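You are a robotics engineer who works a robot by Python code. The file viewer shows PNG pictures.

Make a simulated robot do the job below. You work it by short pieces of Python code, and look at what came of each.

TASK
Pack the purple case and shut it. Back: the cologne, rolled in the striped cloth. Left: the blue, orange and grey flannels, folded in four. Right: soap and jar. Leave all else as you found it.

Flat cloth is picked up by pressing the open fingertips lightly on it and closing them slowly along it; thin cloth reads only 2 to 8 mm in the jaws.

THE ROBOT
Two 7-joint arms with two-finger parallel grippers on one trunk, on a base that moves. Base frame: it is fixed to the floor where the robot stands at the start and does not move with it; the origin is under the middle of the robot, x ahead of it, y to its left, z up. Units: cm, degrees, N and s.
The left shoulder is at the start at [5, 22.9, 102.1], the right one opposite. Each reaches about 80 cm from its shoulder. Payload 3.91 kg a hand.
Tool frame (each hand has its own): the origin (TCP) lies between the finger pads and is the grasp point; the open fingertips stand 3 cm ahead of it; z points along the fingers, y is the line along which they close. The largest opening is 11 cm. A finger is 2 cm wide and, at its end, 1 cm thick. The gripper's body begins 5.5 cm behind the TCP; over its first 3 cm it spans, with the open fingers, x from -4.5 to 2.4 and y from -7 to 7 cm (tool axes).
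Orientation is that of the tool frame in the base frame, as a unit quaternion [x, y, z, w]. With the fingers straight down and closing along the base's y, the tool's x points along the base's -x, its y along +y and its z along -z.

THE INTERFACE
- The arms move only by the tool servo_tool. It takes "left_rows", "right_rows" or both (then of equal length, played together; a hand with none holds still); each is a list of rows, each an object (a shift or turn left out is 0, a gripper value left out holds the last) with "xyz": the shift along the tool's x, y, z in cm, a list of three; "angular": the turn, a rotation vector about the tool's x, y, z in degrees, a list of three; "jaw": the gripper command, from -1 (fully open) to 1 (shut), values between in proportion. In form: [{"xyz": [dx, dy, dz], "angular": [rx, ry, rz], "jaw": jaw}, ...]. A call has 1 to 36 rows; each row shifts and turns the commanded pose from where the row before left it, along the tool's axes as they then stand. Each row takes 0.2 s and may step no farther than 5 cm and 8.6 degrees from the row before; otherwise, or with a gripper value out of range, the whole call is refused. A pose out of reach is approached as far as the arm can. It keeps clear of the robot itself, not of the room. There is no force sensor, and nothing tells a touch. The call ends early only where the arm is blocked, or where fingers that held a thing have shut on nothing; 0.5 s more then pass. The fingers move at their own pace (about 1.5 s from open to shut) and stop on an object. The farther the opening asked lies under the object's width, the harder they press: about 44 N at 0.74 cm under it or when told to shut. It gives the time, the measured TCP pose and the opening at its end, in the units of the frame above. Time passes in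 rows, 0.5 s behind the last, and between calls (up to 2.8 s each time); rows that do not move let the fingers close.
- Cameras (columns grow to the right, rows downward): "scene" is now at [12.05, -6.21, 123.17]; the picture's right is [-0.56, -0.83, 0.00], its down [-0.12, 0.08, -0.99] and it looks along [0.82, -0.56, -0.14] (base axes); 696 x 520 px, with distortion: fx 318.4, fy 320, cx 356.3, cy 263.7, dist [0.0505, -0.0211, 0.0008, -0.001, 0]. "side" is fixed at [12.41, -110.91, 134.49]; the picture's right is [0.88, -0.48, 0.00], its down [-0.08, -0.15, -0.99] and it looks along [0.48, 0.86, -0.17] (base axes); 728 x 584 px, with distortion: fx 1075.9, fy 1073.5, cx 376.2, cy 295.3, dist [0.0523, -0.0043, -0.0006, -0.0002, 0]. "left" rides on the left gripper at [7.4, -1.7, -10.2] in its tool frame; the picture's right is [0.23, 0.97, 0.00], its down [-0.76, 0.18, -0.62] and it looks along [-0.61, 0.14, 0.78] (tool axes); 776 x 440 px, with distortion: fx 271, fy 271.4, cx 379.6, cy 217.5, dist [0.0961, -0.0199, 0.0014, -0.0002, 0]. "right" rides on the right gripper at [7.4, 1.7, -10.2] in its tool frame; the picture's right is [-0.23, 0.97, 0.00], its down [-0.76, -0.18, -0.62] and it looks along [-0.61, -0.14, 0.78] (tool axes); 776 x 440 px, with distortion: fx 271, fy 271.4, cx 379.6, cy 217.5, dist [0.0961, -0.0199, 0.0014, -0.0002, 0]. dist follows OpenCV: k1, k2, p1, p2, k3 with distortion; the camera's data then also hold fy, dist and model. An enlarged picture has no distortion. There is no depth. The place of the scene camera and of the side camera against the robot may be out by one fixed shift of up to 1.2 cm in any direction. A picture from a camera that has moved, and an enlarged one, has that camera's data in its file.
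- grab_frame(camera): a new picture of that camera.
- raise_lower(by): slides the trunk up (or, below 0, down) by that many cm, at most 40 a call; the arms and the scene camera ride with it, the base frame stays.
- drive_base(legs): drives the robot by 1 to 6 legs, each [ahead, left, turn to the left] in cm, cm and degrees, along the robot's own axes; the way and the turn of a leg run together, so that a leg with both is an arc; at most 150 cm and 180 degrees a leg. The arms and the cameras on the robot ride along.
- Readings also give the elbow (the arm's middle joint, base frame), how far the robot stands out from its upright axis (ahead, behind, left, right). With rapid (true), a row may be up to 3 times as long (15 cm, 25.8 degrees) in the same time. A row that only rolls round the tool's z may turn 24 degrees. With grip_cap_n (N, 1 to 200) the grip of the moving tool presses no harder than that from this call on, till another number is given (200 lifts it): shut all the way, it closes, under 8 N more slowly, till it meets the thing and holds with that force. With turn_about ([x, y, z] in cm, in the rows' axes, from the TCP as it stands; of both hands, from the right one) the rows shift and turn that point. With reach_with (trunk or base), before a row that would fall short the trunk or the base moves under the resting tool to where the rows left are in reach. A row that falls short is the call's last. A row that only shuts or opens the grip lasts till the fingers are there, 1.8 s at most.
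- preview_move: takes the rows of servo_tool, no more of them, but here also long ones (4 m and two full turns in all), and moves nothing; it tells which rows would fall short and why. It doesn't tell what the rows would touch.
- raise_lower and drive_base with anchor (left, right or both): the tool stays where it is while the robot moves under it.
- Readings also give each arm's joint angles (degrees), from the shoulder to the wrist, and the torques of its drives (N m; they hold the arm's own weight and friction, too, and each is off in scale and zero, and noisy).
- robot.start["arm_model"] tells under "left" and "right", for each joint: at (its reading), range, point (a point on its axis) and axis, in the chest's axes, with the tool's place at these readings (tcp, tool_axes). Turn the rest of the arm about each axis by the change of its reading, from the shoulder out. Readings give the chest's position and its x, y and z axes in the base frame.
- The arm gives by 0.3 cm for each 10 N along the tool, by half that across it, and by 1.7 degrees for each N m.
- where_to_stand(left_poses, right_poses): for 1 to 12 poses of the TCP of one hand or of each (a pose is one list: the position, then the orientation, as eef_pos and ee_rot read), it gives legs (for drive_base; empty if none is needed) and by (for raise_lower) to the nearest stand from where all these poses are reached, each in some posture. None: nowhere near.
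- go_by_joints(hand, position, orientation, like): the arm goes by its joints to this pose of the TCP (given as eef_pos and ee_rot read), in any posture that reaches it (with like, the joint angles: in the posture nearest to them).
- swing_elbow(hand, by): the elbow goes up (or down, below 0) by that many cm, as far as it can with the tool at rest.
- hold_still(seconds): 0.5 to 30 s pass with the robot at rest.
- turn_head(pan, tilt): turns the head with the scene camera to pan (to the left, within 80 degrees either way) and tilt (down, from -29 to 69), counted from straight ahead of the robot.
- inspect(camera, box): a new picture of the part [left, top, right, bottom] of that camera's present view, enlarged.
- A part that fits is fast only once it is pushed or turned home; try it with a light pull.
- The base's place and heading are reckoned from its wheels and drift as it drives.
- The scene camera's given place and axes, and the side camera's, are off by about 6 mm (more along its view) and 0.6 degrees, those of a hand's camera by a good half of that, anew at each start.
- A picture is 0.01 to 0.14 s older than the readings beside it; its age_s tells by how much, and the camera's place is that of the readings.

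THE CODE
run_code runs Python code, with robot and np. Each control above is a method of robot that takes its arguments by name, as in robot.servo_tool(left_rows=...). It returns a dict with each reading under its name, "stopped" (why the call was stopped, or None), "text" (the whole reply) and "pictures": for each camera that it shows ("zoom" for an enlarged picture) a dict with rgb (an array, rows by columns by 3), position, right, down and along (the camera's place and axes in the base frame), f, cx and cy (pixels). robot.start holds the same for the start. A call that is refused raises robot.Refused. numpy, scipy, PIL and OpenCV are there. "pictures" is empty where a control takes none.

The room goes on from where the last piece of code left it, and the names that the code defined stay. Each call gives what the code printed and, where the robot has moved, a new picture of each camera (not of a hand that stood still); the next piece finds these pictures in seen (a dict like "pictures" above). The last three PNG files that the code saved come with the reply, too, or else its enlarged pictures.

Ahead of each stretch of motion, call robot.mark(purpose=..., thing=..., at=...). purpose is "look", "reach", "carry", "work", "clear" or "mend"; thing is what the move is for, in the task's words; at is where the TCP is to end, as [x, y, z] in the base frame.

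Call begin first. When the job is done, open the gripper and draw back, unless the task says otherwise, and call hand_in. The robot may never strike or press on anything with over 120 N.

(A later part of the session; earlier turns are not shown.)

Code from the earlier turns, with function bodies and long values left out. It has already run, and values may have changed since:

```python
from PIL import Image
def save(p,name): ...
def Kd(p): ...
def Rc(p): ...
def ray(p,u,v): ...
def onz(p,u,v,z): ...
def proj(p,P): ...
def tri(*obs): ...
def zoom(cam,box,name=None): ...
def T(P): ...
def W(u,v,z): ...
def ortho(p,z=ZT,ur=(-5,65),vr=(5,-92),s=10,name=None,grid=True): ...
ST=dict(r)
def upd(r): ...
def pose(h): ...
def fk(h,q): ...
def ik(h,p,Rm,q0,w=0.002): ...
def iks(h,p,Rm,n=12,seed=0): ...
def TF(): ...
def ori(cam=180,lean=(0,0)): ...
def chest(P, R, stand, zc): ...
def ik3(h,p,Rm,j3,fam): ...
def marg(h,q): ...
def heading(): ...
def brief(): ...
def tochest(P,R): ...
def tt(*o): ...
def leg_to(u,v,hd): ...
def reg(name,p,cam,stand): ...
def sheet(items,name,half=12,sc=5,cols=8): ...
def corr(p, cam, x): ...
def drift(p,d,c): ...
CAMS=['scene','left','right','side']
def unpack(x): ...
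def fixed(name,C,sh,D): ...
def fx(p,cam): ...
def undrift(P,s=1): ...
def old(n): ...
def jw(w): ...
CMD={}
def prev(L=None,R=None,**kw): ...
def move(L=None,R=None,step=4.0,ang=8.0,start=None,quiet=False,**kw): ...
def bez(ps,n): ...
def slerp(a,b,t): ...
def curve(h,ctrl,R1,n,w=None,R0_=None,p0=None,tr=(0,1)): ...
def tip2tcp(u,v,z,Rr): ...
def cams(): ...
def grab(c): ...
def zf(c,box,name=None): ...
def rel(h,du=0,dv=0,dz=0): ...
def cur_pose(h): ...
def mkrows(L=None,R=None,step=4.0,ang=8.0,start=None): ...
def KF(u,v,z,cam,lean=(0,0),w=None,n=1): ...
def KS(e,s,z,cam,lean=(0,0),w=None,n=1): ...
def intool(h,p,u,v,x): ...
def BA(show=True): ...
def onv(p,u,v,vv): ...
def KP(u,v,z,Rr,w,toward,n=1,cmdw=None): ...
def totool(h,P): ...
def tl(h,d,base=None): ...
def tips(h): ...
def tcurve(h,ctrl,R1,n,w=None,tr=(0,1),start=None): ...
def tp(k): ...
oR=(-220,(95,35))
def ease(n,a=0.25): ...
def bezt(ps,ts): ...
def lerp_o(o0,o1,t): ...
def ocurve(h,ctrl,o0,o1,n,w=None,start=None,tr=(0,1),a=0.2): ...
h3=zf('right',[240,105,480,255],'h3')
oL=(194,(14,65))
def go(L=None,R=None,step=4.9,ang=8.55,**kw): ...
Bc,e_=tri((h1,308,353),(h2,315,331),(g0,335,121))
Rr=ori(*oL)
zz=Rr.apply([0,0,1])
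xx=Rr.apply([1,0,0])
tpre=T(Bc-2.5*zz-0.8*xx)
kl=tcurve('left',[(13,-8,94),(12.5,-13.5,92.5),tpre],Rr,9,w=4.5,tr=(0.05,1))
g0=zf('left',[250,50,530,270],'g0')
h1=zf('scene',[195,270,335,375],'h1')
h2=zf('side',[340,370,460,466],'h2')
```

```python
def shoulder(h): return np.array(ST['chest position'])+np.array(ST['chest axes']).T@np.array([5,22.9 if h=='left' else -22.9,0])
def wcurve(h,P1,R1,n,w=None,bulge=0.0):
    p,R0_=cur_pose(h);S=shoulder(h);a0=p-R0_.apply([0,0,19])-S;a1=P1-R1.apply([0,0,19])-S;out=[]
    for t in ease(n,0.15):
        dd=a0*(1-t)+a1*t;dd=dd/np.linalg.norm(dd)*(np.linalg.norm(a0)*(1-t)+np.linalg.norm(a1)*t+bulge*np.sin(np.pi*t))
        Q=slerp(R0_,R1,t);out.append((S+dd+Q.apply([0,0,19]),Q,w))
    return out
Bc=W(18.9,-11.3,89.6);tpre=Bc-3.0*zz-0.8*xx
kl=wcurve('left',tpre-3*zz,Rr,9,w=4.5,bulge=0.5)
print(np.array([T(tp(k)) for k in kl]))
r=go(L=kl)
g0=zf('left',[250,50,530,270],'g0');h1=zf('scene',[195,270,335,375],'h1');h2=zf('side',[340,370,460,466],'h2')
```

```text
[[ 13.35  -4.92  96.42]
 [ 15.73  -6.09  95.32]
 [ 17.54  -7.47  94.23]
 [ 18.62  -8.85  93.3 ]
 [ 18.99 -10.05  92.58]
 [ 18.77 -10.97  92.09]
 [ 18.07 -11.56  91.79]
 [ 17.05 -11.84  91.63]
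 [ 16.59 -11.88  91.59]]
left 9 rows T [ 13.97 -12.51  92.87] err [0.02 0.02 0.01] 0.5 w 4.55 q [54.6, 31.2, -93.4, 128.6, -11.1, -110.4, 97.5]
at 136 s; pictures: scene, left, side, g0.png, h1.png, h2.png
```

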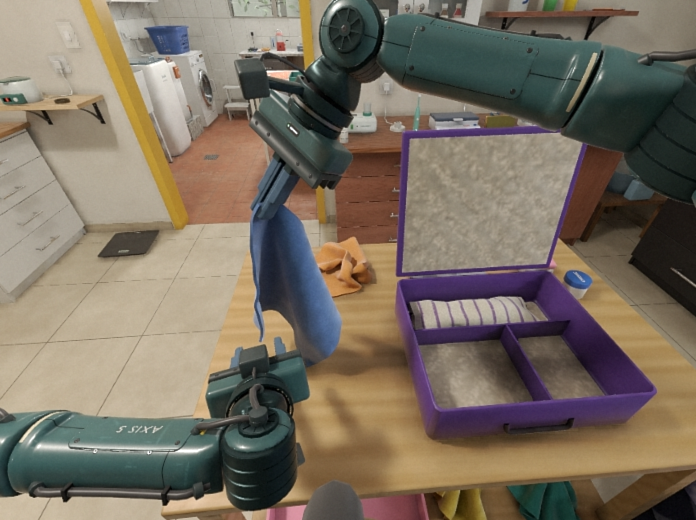

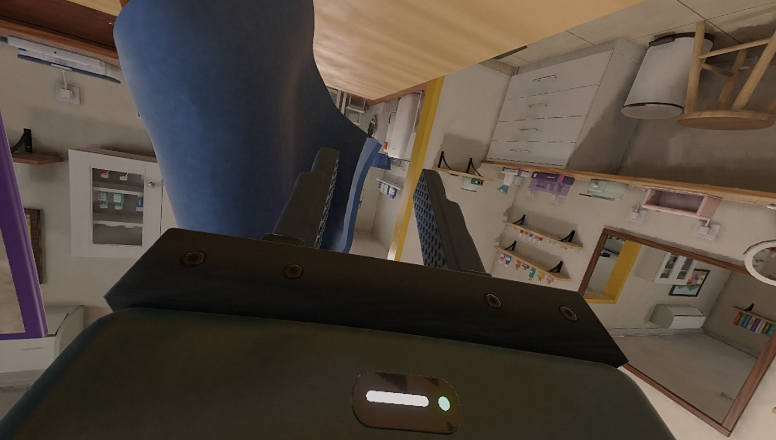

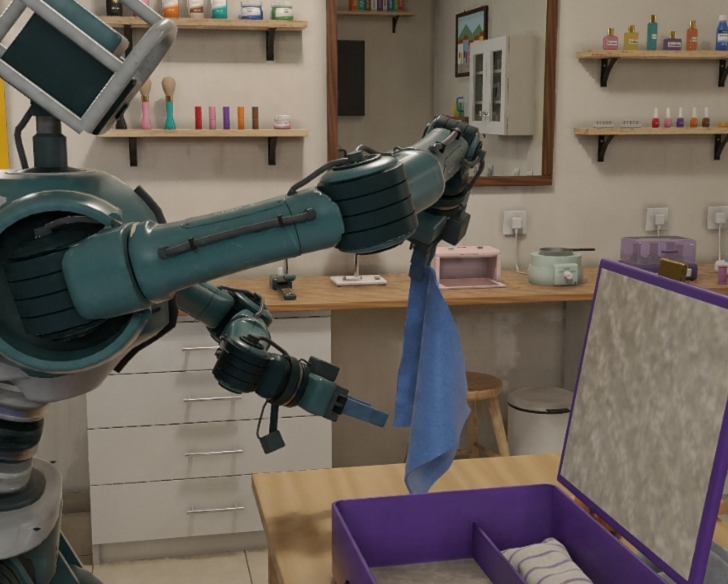

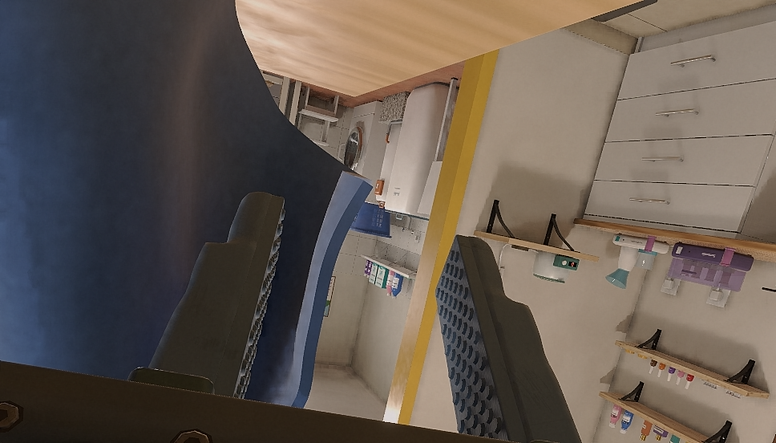

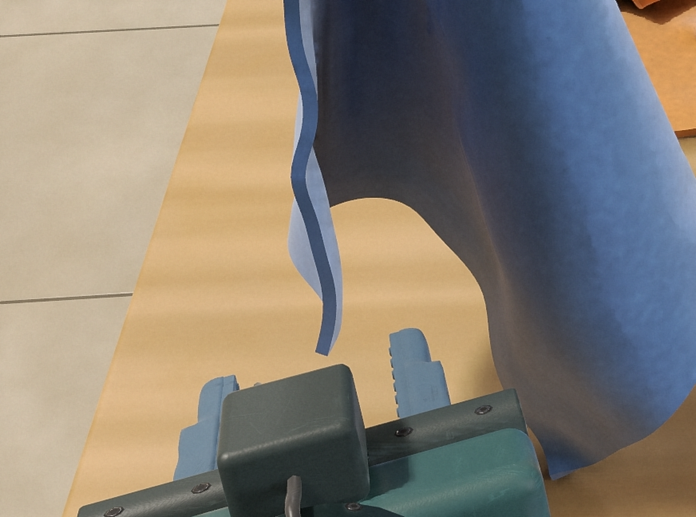

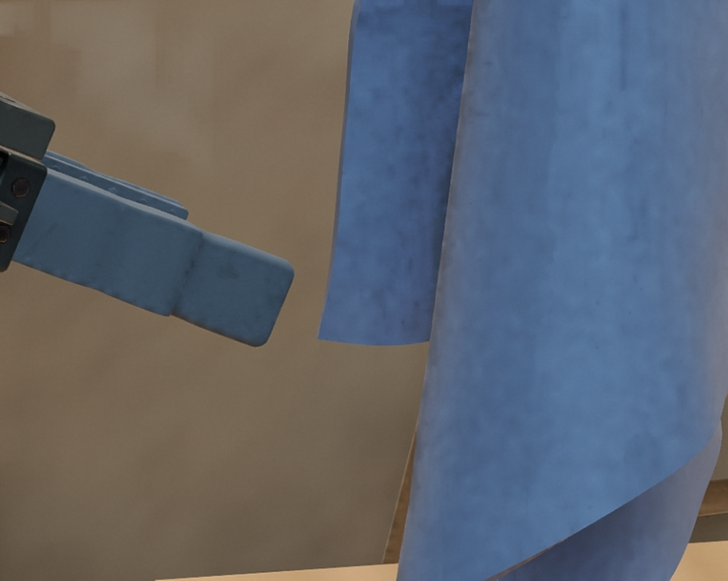

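```python
for pr in(((g0,350,174),(h1,322,354)),((g0,350,174),(h2,319,339))): X_,e2=tri(*pr);print(totool('left',X_),e2)
X_,e2=tri((g0,350,174),(h1,322,354),(h2,319,339));c=totool('left',X_);print(c,e2)
P1=tl('left',[c[0]-0.85,c[1]+0.1,c[2]-1.3])
robot.mark(purpose="reach",thing="blue flannel",at=P1.tolist())
r=go(L=[(P1,None,3.4,4),(None,None,0,4),(None,None,0,2)],grip_cap_n=35)
g0=zf('left',[290,80,490,250],'g0');h2=zf('side',[340,370,460,466],'h2')
```

```text
[ 0.88 -0.53  5.97] [0.28 0.28]
[ 1.18 -0.85  5.4 ] [0.04 0.04]
[ 1.02 -0.53  5.72] [0.29 0.35 0.25]
left 10 rows T [ 17.92 -12.01  90.83] err [ 0.04 -0.01 -0.01] 0.4 w 0.26 q [55.6, 32.1, -92.8, 120.8, -9.4, -101.6, 98.6]
at 139 s; pictures: scene, left, side, g0.png, h2.png
```

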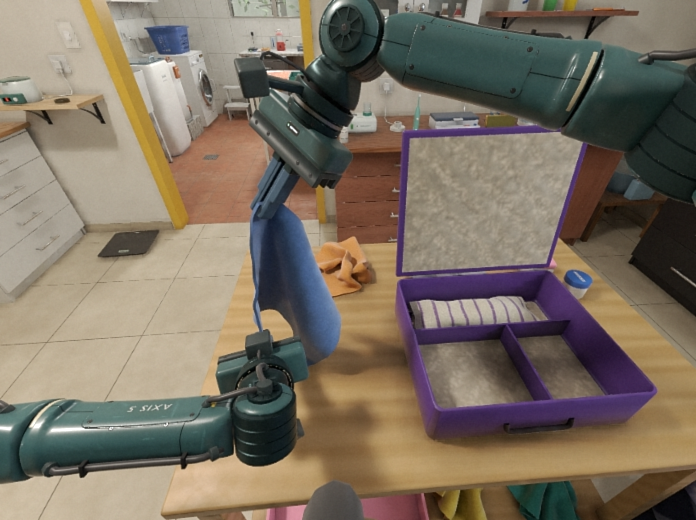

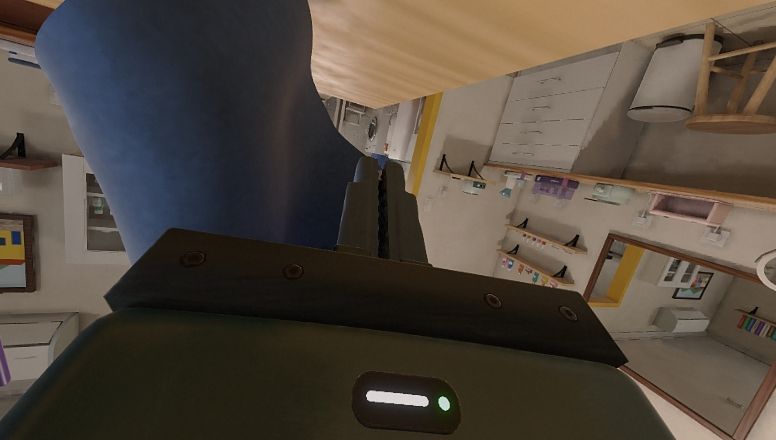

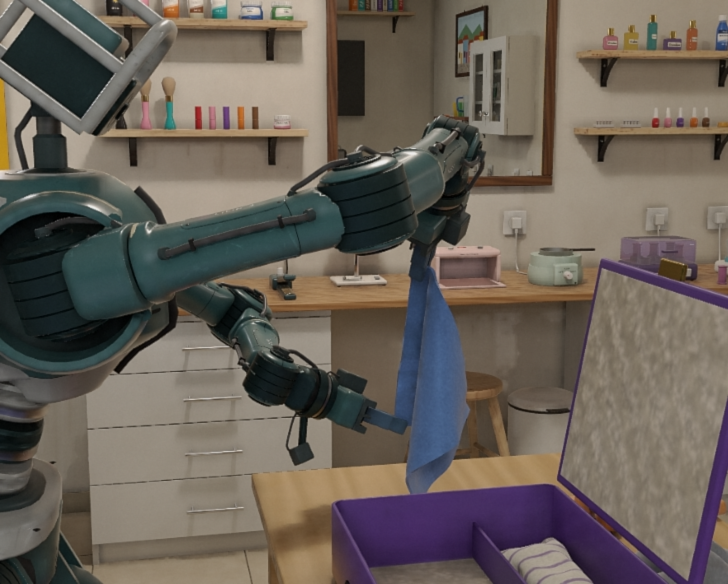

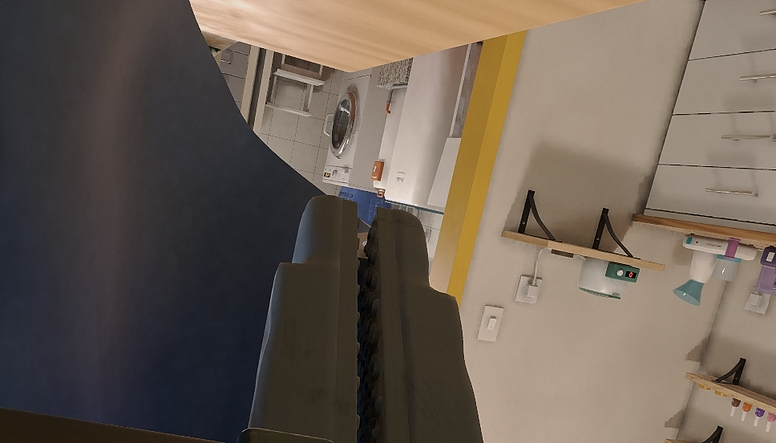

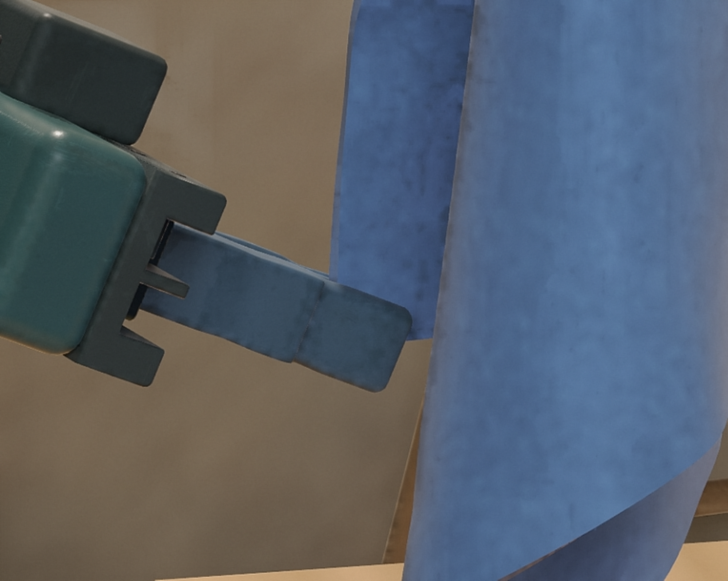

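```python
oR2=(-262,(85,40));oL2=(90,(0,5))
kl=ocurve('left',[(19,-6,93),(15,-4,103),(9,-5,106.5)],oL,oL2,20)
kr=ocurve('right',[(20,-21,111),(15,-25,110),(9,-25.8,108)],oR,oR2,20)
print([round(float(np.linalg.norm((a_[0]+a_[1].apply([-1,0,0.5]))-(b_[0]+b_[1].apply([0.4,0,3])))),1) for a_,b_ in zip(kl,kr)])
prev(L=kl,R=kr,step=4.9,ang=8.55)
```

```text
[20.5, 20.3, 20.0, 19.6, 19.2, 18.8, 18.6, 18.5, 18.4, 18.4, 18.4, 18.6, 18.7, 18.9, 19.1, 19.3, 19.4, 19.5, 19.5, 19.5]
preview 20 rows: every row is in reach
at 139 s; pictures: scene, side
```

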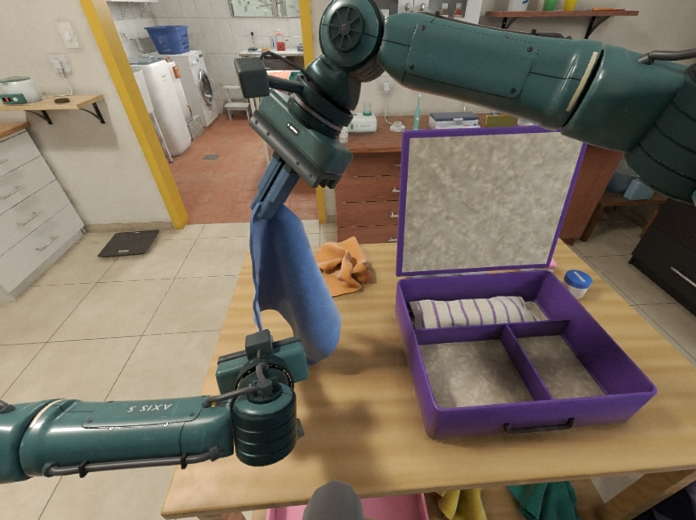

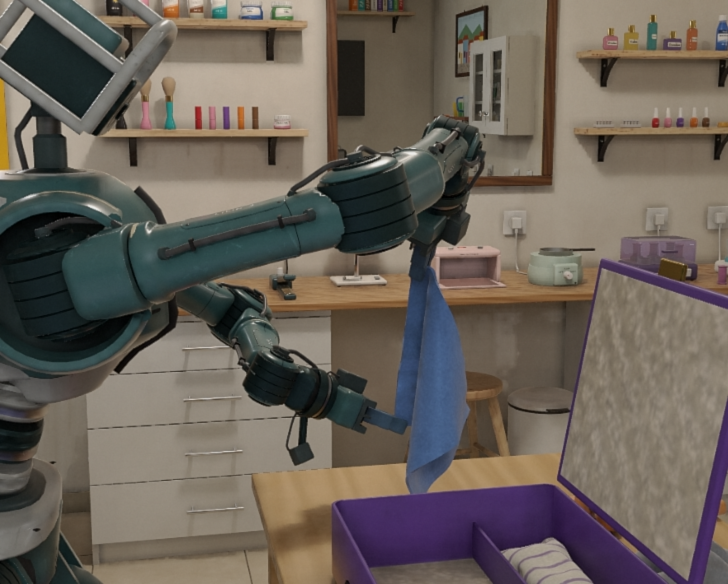

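```python
robot.mark(purpose="work",thing="blue flannel",at=kl[-1][0].tolist())
r=go(L=kl,R=kr)
```

```text
left 20 rows T [  8.74  -5.11 109.53] err [-0.   -0.11  0.04] 0.1 w 0.23 q [96.1, 51.8, -73.2, 124.0, 100.6, -104.2, -16.8]
right 20 rows T [  8.56 -27.77 110.19] err [-0.27 -0.05 -0.11] 0.7 w 0.26 q [112.2, 47.9, -98.7, 125.4, 113.1, -48.4, 155.9]
at 143 s; pictures: scene, right, left, side
```

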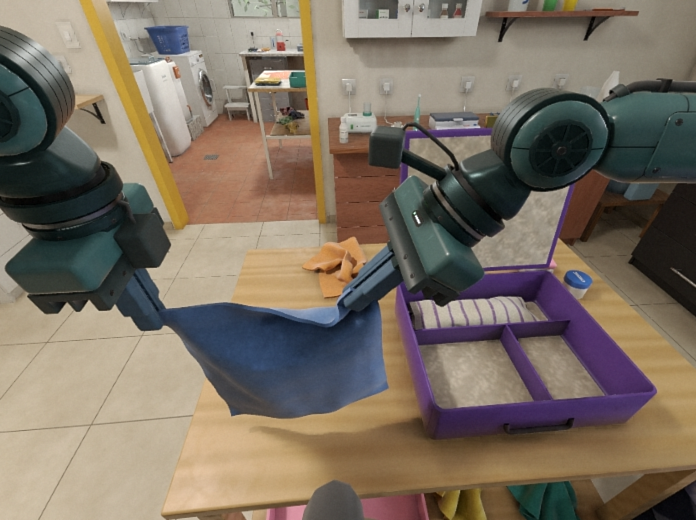

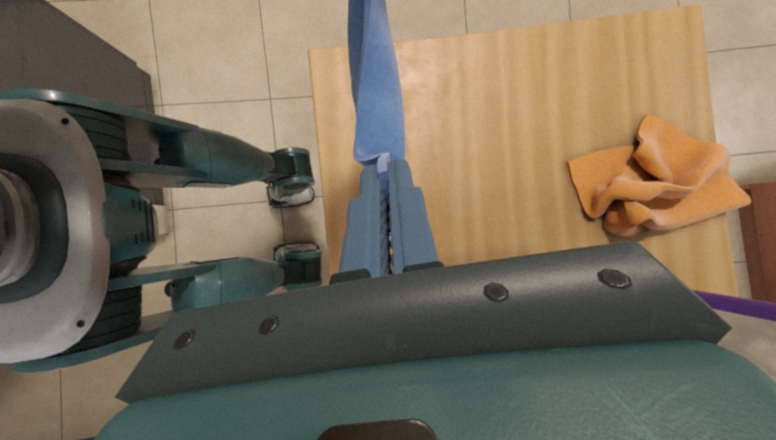

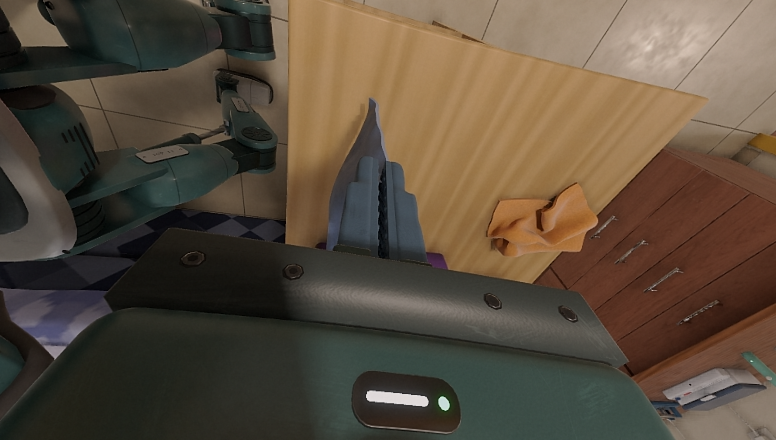

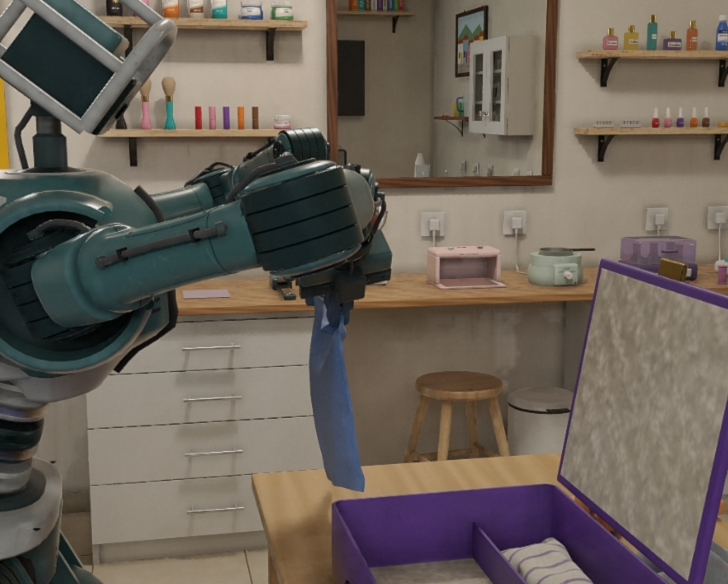

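```python
h1=zf('scene',[130,240,420,457],'h1');h2=zf('side',[215,285,475,500],'h2');g0=zf('left',[250,70,510,250],'g0')
```

```text
at 144 s; pictures: h1.png, h2.png, g0.png
```

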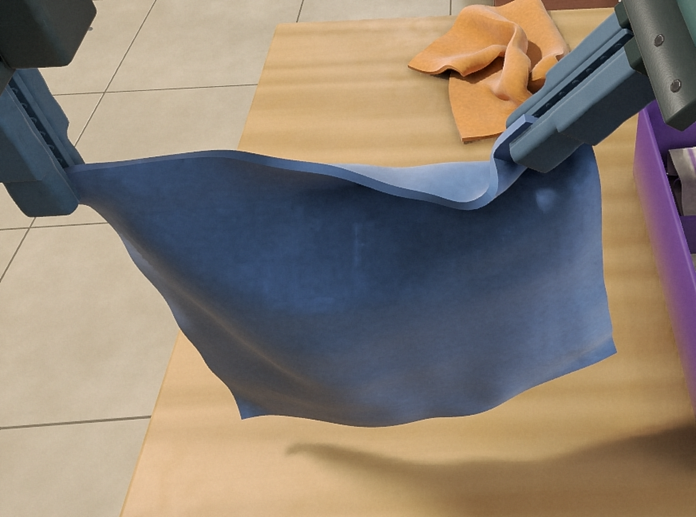

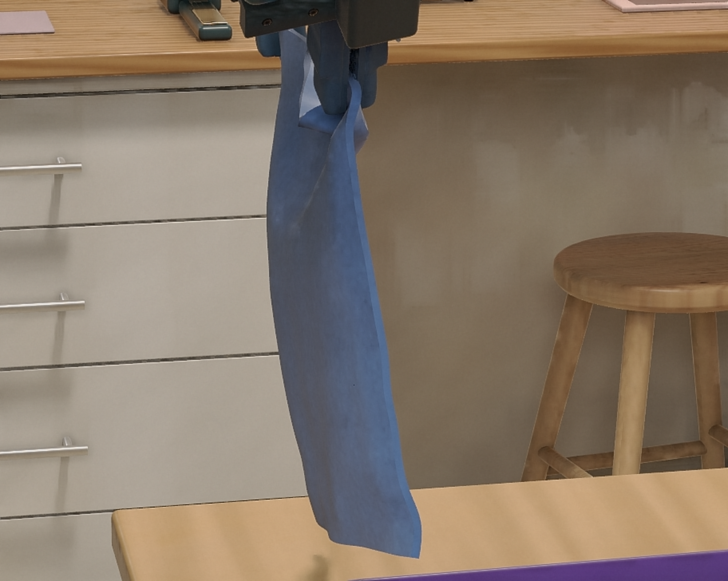

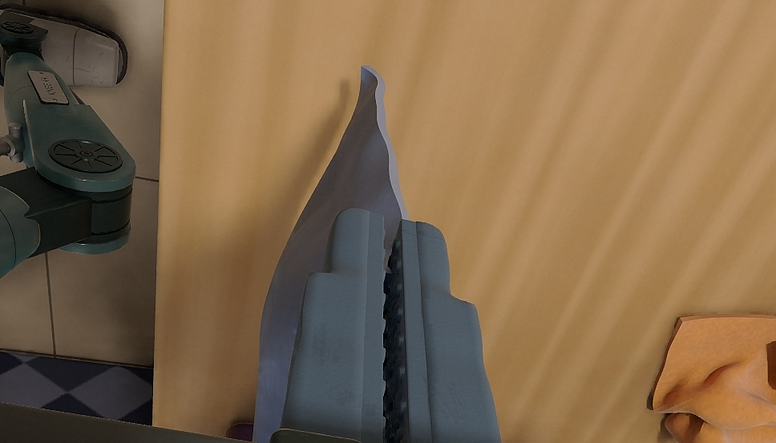

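```python
print(tt((h1,242,418),(g0,365,66)),tt((h1,616,352),(h2,418,557)))
oR3=(-264,(88,35));oL3=(90,(0,0))
path=[(10.2,25.2),(12.5,23.0),(15.5,20.8),(18.8,18.2),(22,15.4),(25,12.6),(27.7,9.9),(29.5,8.0)]
kl=[];kr=[]
for i,(u,h) in enumerate(path):
    t=min(1,(i+1)/4)
    RL_=lerp_o(oL2,oL3,t);RR_=lerp_o(oR2,oR3,t)
    kl.append((tip2tcp(u,-5+2.0*t,80+h,RL_),RL_,None,2));kr.append((tip2tcp(u,-25.8+1.0*t,81.3+h,RR_),RR_,None,2))
robot.mark(purpose="work",thing="blue flannel",at=kl[-1][0].tolist())
r=go(L=kl,R=kr)
K=cams();ortho(K['scene'],z=80.1,ur=(0,38),vr=(4,-38),s=18,name='o1');
```

```text
(array([10.41, -7.55, 83.36]), array([0.08, 0.08])) (array([ 10.65, -31.56,  87.39]), array([0., 0.]))
left 16 rows T [29.5  -2.98 90.96] err [ 0.    0.02 -0.04] 0.4 w 0.23 q [79.1, 31.0, -84.5, 68.0, 81.4, -86.4, -53.3]
right 16 rows T [ 29.28 -26.59  91.75] err [-0.16 -0.07 -0.01] 0.7 w 0.26 q [84.4, 22.7, -99.7, 67.3, 118.8, -52.9, 116.8]
at 148 s; pictures: scene, right, left, side, o1.png
```

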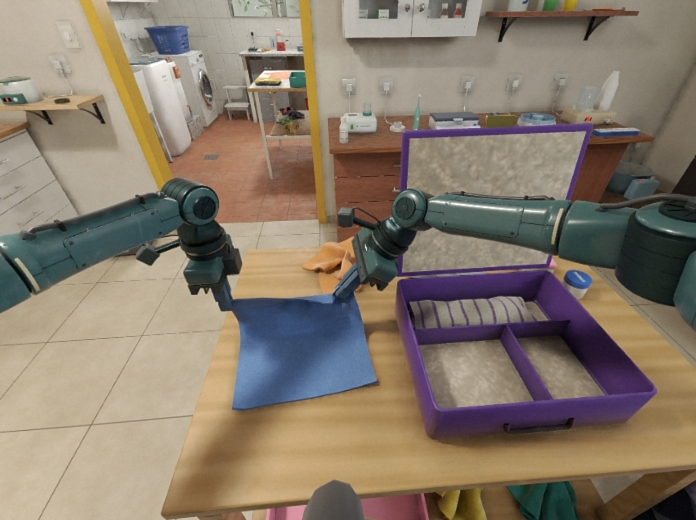

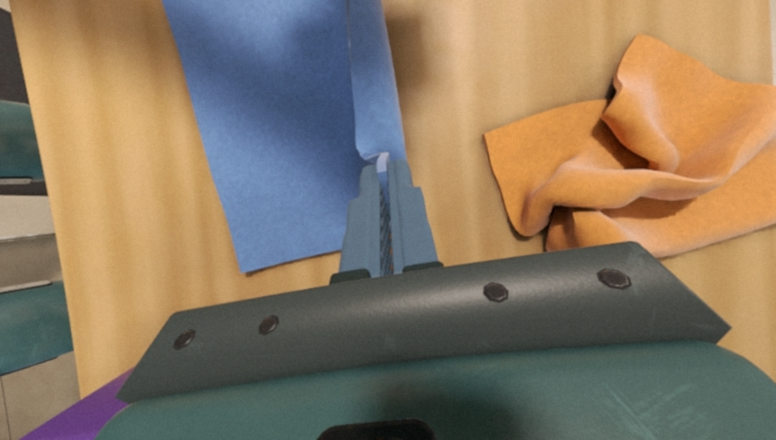

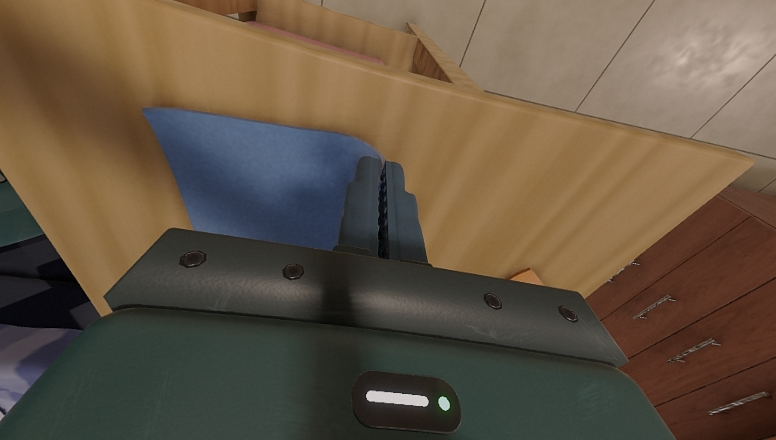

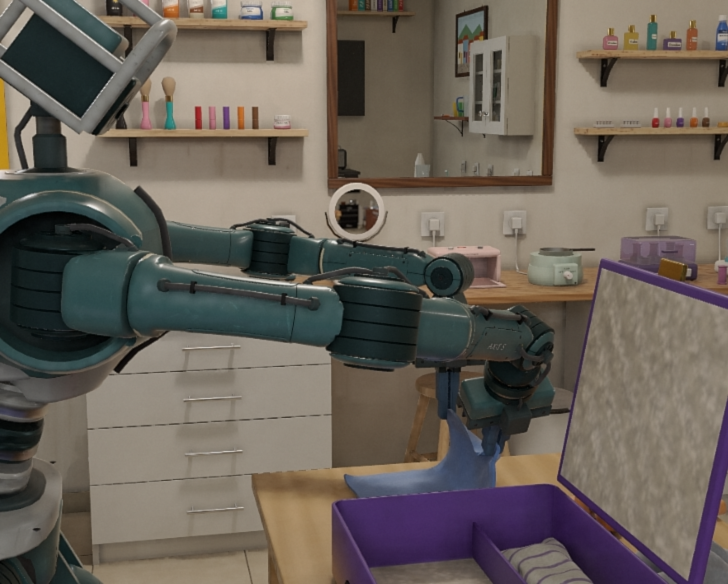

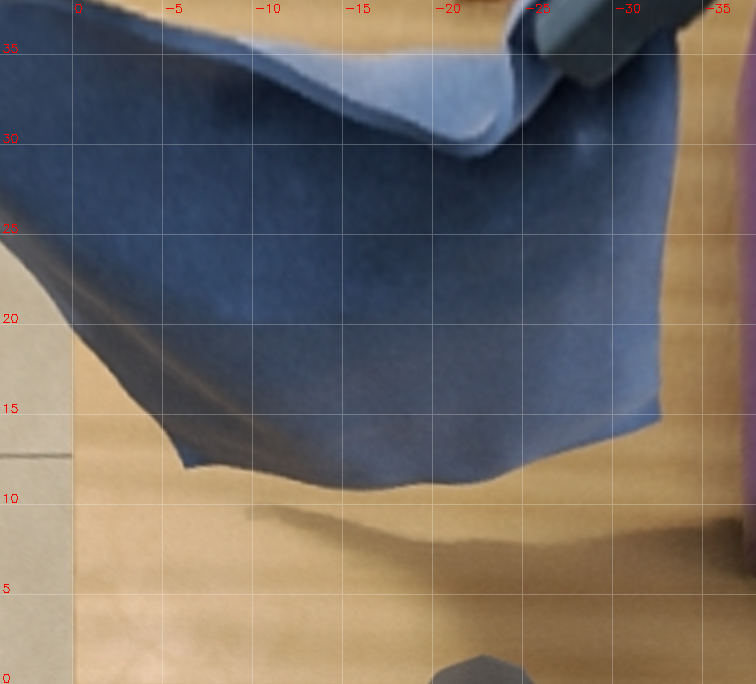

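```python
K=cams();ZC=80.05
print(T(onz(K['scene'],233,408,ZC)),T(onz(K['left'],142,108,ZC)),T(onz(K['scene'],377,383,ZC)),T(onz(K['right'],246,274,ZC)))
print('sides',T(onz(K['left'],300,126,ZC)),T(onz(K['right'],340,252,ZC)))
h1=zf('scene',[215,270,405,412],'h1');h2=zf('side',[335,380,525,505],'h2')
ortho(K['scene'],z=80.1,ur=(5,45),vr=(4,-38),s=16,name='o1');
```

```text
[13.3  -6.28 80.05] [12.59 -6.27 80.05] [ 15.73 -30.83  80.05] [ 15.4  -31.2   80.05]
sides [23.55 -4.68 80.05] [ 23.99 -30.16  80.05]
at 148 s; pictures: h1.png, h2.png, o1.png
```

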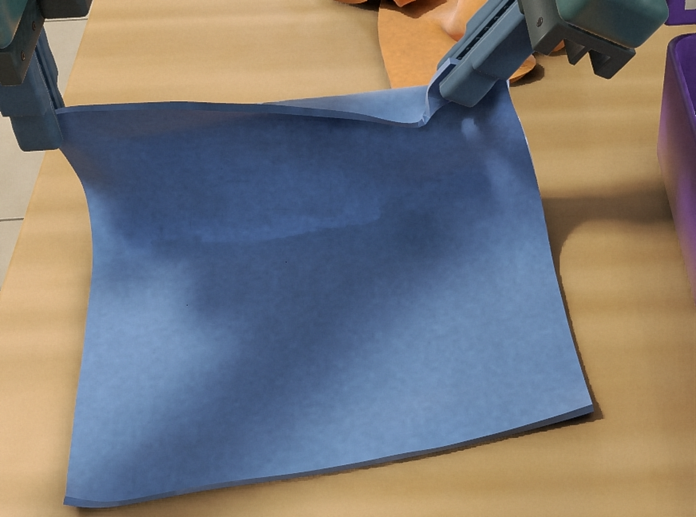

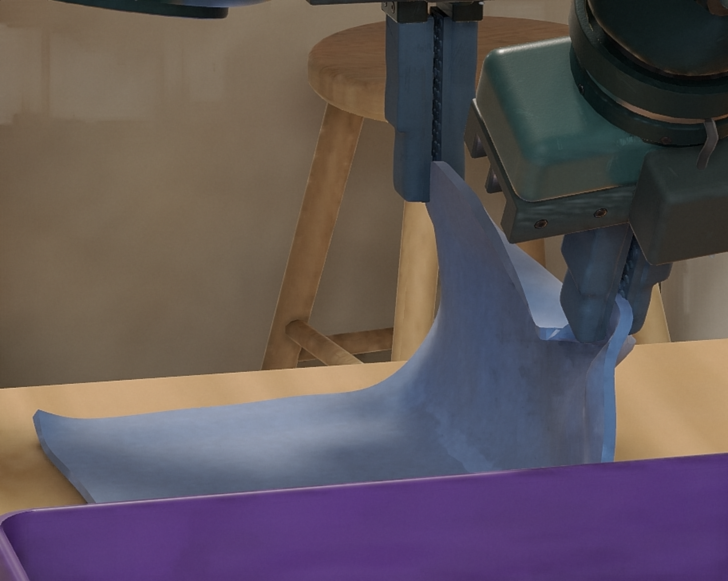

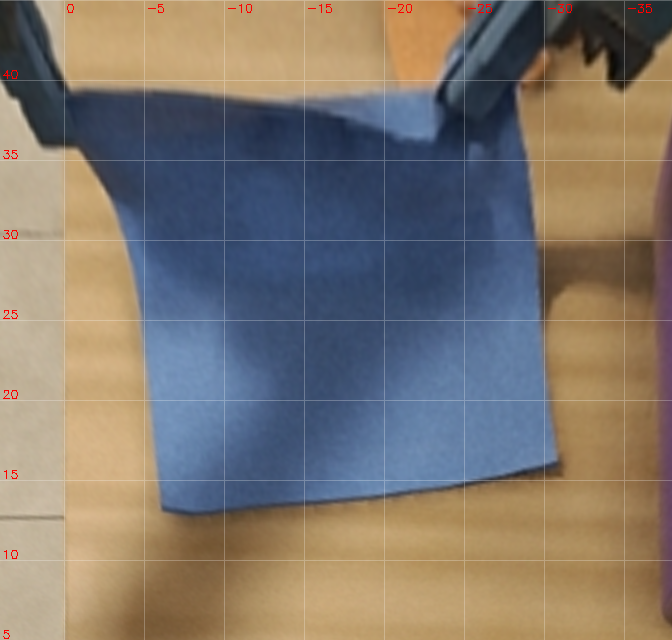

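```python
for o in [(96,(6,40)),(96,(25,35)),(96,(35,28)),(96,(45,20)),(110,(30,35)),(120,(25,38))]:
    kk=KF(16.9,-28.5,82.5,*o)
    print(o,[np.round(ik3('right',*tochest(kk[0],kk[1]),j3,'B')) for j3 in(-125,-100,-75)])
```

```text
(96, (6, 40)) [array([  88.,   19., -125.,  117.,   29.,  -72., -154.]), array([  65.,   28., -100.,  117.,   19.,  -82., -176.]), array([ 41.,  27., -75., 117.,   8., -88., 162.])]
(96, (25, 35)) [array([  91.,   27., -125.,  118.,   31.,  -54., -157.]), array([  68.,   35., -100.,  118.,   30.,  -65., -178.]), array([ 46.,  34., -75., 118.,  25., -74., 164.])]
(96, (35, 28)) [array([  94.,   27., -125.,  114.,   47.,  -46., -167.]), array([  73.,   35., -100.,  114.,   45.,  -60.,  175.]), array([ 51.,  34., -75., 114.,  39., -73., 160.])]
(96, (45, 20)) [array([  97.,   25., -125.,  108.,   68.,  -43.,  178.]), array([  76.,   33., -100.,  108.,   61.,  -61.,  167.]), array([ 55.,  32., -75., 108.,  52., -76., 156.])]
(110, (30, 35)) [array([  91.,   29., -125.,  117.,   31.,  -50., -172.]), array([  69.,   37., -100.,  117.,   31.,  -61.,  167.]), array([ 46.,  36., -75., 117.,  28., -70., 149.])]
(120, (25, 38)) [array([  89.,   28., -125.,  119.,   25.,  -56., -178.]), array([  67.,   36., -100.,  119.,   24.,  -65.,  160.]), array([ 44.,  35., -75., 119.,  21., -72., 141.])]
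at 148 s; pictures: none, as the robot has not moved
```

```python
oL4=(96,(6,42));oR4=(-245,(28,34))
PL_=[(26.6,-4,89.8),(23,-5.2,90.1),(19.5,-6.2,88.4),(16.5,-6.8,85.3),(14.7,-7.0,82.7)]
PR_=[(27.6,-25.8,90.5),(25,-26.9,90.6),(22,-27.8,88.9),(19,-28.3,85.8),(17.1,-28.5,83.1)]
kl=[];kr=[]
for i in range(5):
    t=(i+1)/5;RL_=lerp_o(oL3,oL4,t);RR_=lerp_o(oR3,oR4,t)
    kl.append((tip2tcp(*PL_[i],RL_),RL_,None,3));kr.append((tip2tcp(*PR_[i],RR_),RR_,None,3))
robot.mark(purpose="work",thing="blue flannel",at=kl[-1][0].tolist())
r=go(L=kl,R=kr)
def cams(): return {c:grab(c) for c in CAMS}
h1=zf('scene',[215,300,405,442],'h1');g0=zf('left',[250,20,530,240],'g0');g1=zf('right',[250,20,530,240],'g1')
```

```text
left 15 rows T [12.64 -7.25 84.93] err [-0.06 -0.04  0.  ] 0.1 w 0.23 q [61.8, 47.5, -101.4, 128.6, 11.9, -83.0, 9.8]
right 15 rows T [ 15.51 -29.3   85.48] err [-0.11 -0.01 -0.11] 0.4 w 0.26 q [78.4, 33.8, -109.8, 117.5, 33.0, -59.1, 169.7]
at 151 s; pictures: scene, right, left, side, h1.png, g0.png, g1.png
```

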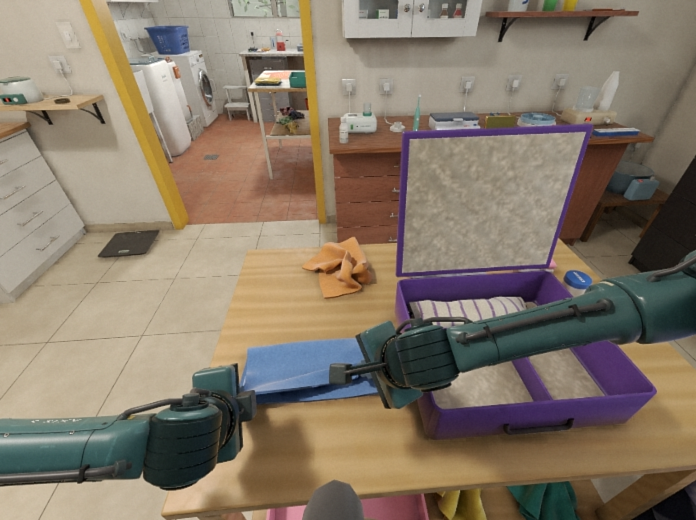

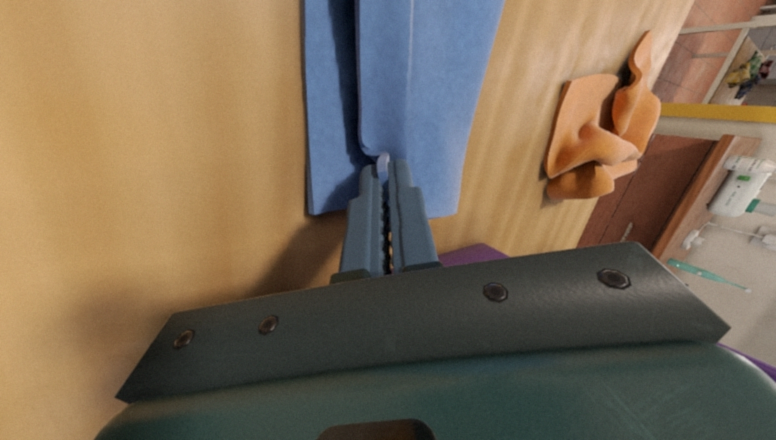

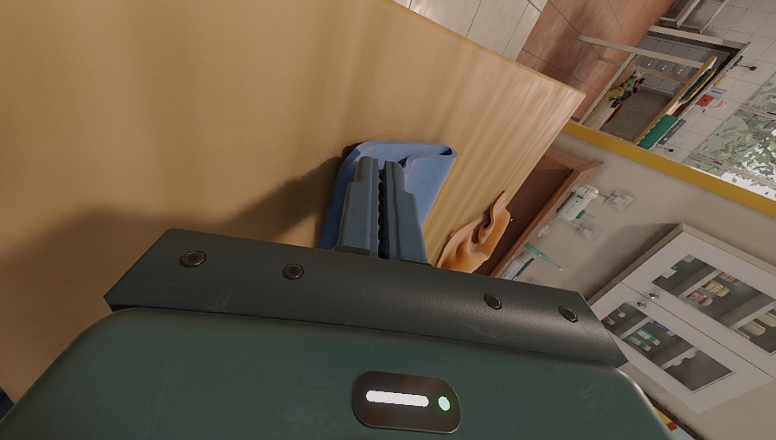

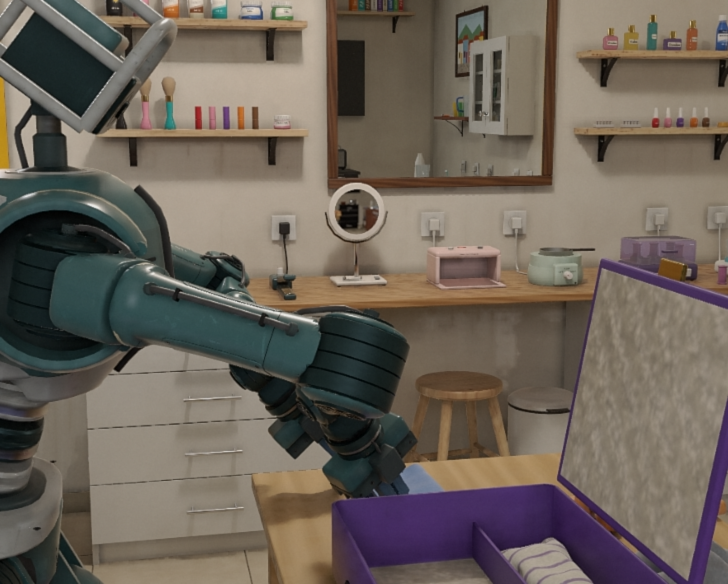

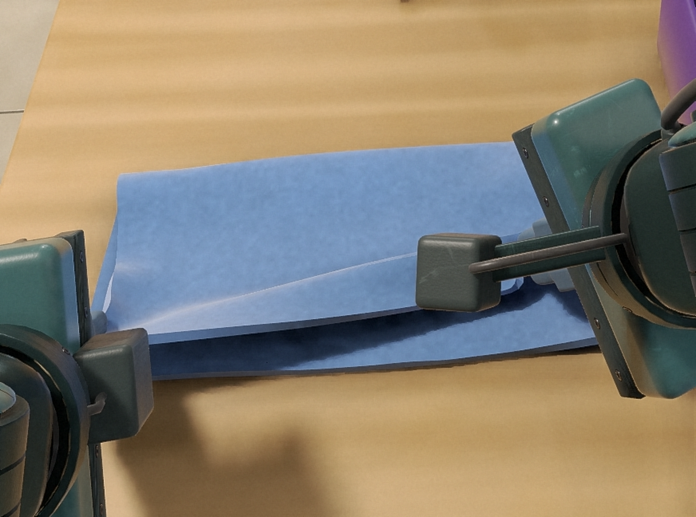

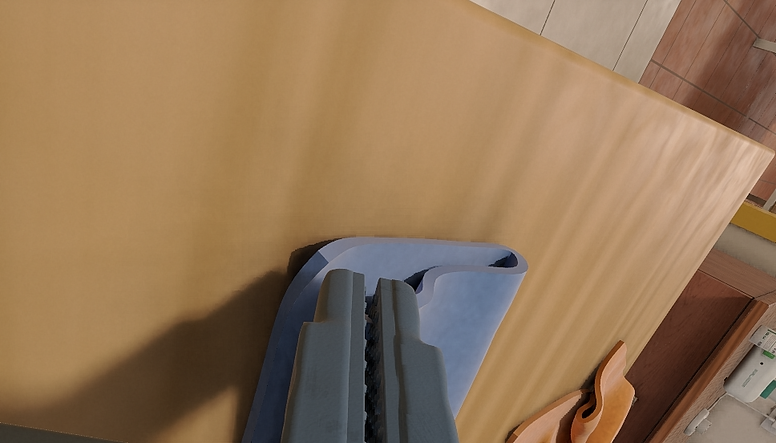

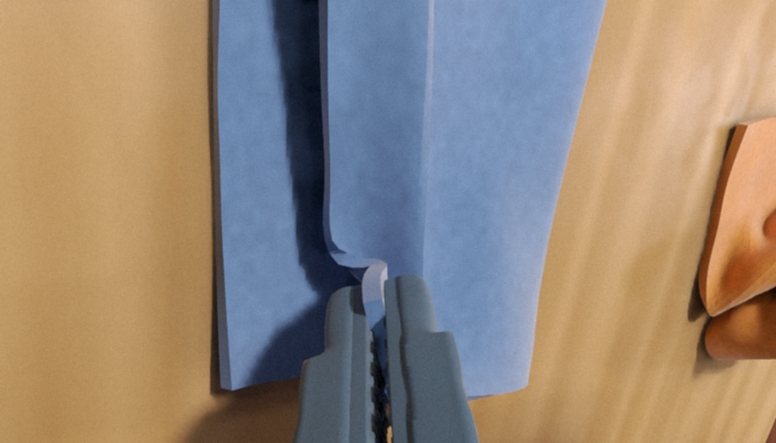

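```python
def online(p,u,v,q,a,b):
    o,r1=ray(q,*a);_,r2=ray(q,*b);nn=np.cross(r1,r2);os_,rs=ray(p,u,v);return T(os_+rs*((o-os_)@nn/(rs@nn)))
print('top edge',online(h1,400,315,g1,(324,0),(328,220)),online(h1,300,325,g1,(324,0),(328,220)),'pleat',online(h1,400,257,g1,(433,0),(424,260)))
print('bottom',[T(onz(h1,u,v,ZC)) for u,v in[(160,377),(300,371),(400,365),(590,345)]],T(onz(g1,228,388,ZC)),T(onz(g0,322,255,80.5)))
print('fold',T(onz(h1,119,177,80.7)),T(onz(h1,510,143,80.7)),T(onz(g0,526,265,80.5)),T(onz(g1,528,387,80.5)))
```

```text
top edge [ 13.27 -21.76  84.56] [  9.22 -18.39  91.08] pleat [ 20.04 -21.39  78.8 ]
bottom [array([ 13.73, -10.35,  80.05]), array([ 13.51, -16.82,  80.05]), array([ 13.44, -21.47,  80.05]), array([ 13.73, -30.46,  80.05])] [ 13.65 -31.51  80.05] [14.71 -6.64 80.5 ]
fold [24.82 -6.57 80.7 ] [ 25.42 -27.51  80.7 ] [26.95 -7.53 80.5 ] [ 26.22 -32.83  80.5 ]
at 151 s; pictures: none, as the robot has not moved
```

```python
oL4=(96,(6,42));oR4=(-245,(28,34))
kl=[KF(14.5,-6.8,82.2,*oL4,n=2),KF(14.5,-6.8,82.3,*oL4,w=1.4,n=2),KF(11.5,-6.8,82.5,*oL4,w=1.4,n=3)]
kr=[KF(16.0,-28.7,82.5,*oR4,n=2),KF(16.0,-28.7,82.6,*oR4,w=1.4,n=2),KF(12.3,-28.9,83.2,*oR4,w=1.4,n=3)]
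robot.mark(purpose="clear",thing="blue flannel",at=kl[-1][0].tolist())
r=go(L=kl,R=kr)
kl=ocurve('left',[(8,-6,88),(11,2,92),(14,6,94)],oL4,(150,(0,0)),10,w=3)
kr=ocurve('right',[(10,-29,90),(12,-33,97),(15,-35,96)],oR4,(-180,(0,0)),10,w=3)
r=go(L=kl,R=kr)
K=cams();h1=zf('scene',[215,300,405,442],'h1');ortho(K['scene'],z=80.6,ur=(5,35),vr=(2,-38),s=20,name='o1');
```

```text
left 7 rows T [ 9.46 -7.04 84.72] err [-0.05 -0.03 -0.01] 0.1 w 1.38 q [59.5, 48.8, -103.3, 133.6, 8.1, -86.6, 12.0]
right 7 rows T [ 10.76 -29.67  85.58] err [-0.06  0.02 -0.11] 0.3 w 1.35 q [65.0, 37.9, -98.9, 126.4, 26.7, -69.9, 165.5]
left 16 rows T [13.97  5.88 97.05] err [-0.03 -0.12  0.05] 0.3 w 2.96 q [76.5, 64.6, -75.7, 111.8, 85.6, -94.0, 15.9]
right 16 rows T [ 14.81 -35.12  98.87] err [-0.19 -0.12 -0.13] 0.3 w 3.04 q [90.0, 35.5, -88.7, 108.1, 90.3, -91.0, 73.1]
at 162 s; pictures: scene, right, left, side, h1.png, o1.png
```

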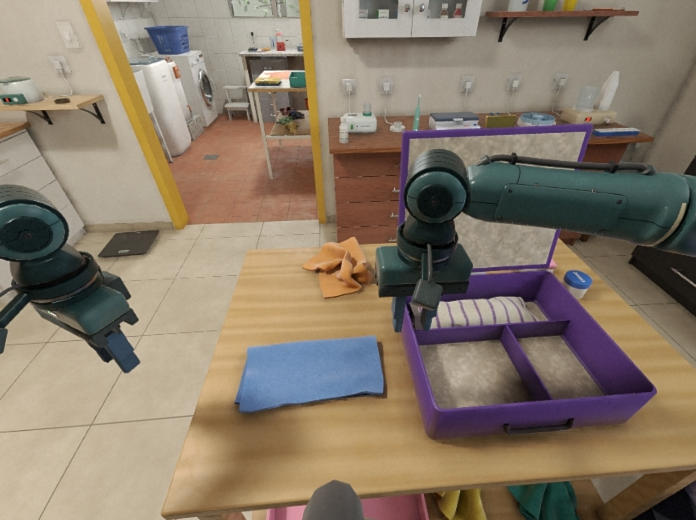

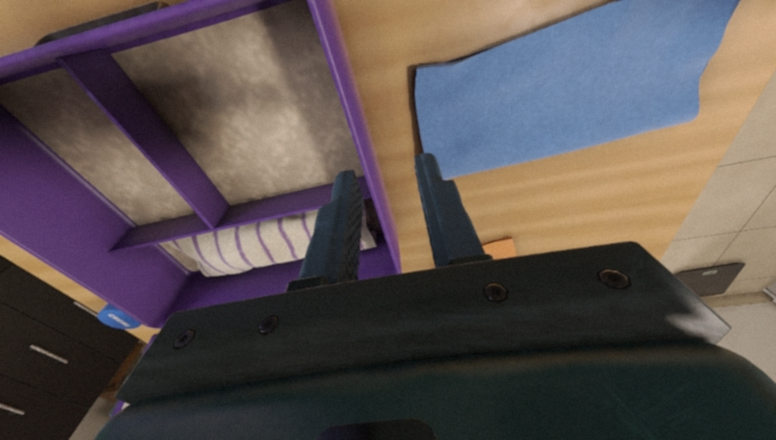

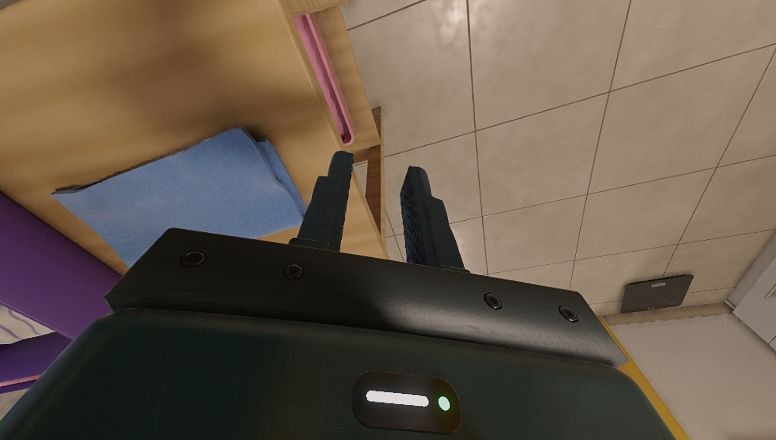

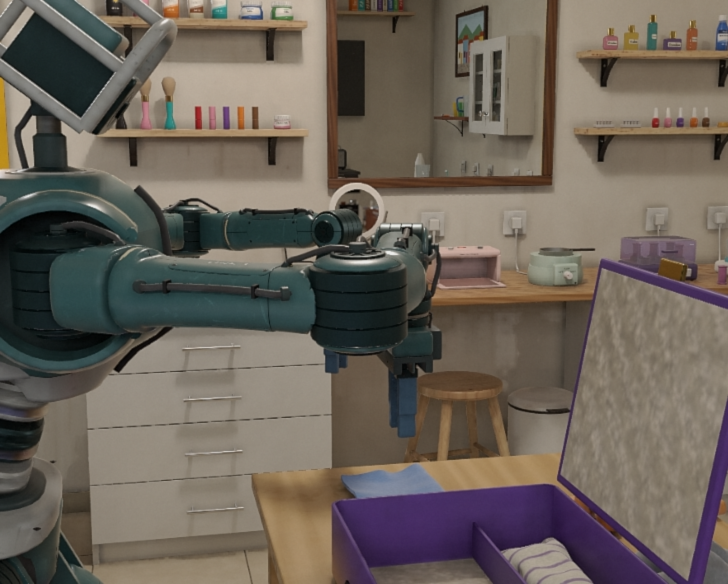

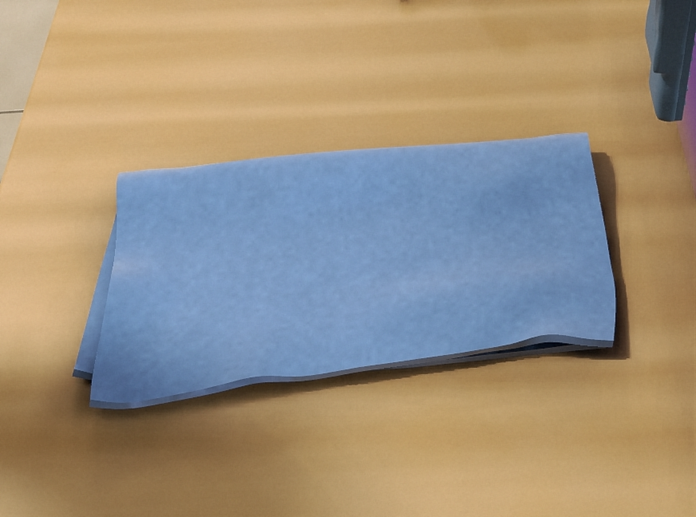

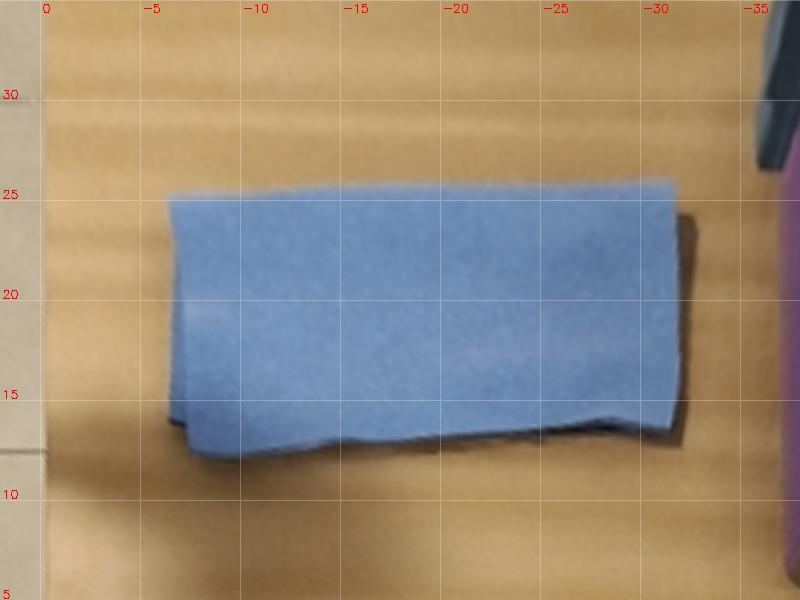

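```python
Sa=grab('scene')
lg=leg_to(-26.5,-15.5,0);print(lg)
robot.mark(purpose="reach",thing="blue flannel",at=W(19.3,-7,83).tolist())
upd(robot.drive_base(legs=[lg]));CMD.clear();brief()
Sb=grab('scene')
def regist(Sa,Sb,z=79.7,ur=(2,58),vr=(-1,-35),mask=None):
    A=ortho(Sa,z=z,ur=ur,vr=vr,s=10,grid=False);B=ortho(Sb,z=z,ur=ur,vr=vr,s=10,grid=False)
    return A,B
A=ortho(Sa,z=80.3,ur=(-3,62),vr=(4,-40),s=11);B=ortho(Sb,z=80.3,ur=(-3,62),vr=(4,-40),s=11);Image.fromarray(np.hstack([A,B])).save('o1.png')
```

```text
[1.1392672451531387, 8.75873935096823, -0.4759203055441503]
left T [14.18  7.6  97.05] w 2.96 q [76.4, 64.8, -75.7, 111.8, 85.5, -94.0, 15.8] elb [ -8.14  27.64 114.08]
right T [ 15.02 -33.43  98.89] w 3.04 q [90.0, 35.5, -88.6, 108.1, 90.2, -91.0, 73.2] elb [  4.26 -61.6  117.19]
t 164.9 chest [-27.4  -22.6  117.15] hd 0.43 out [47.0, 30.0, 57.0, 45.0] stopped stopped in leg 1: the robot was blocked (the scanner: something stands in the base's way); the commanded pose is now the measured one
at 165 s; pictures: scene, right, left, side, o1.png
```

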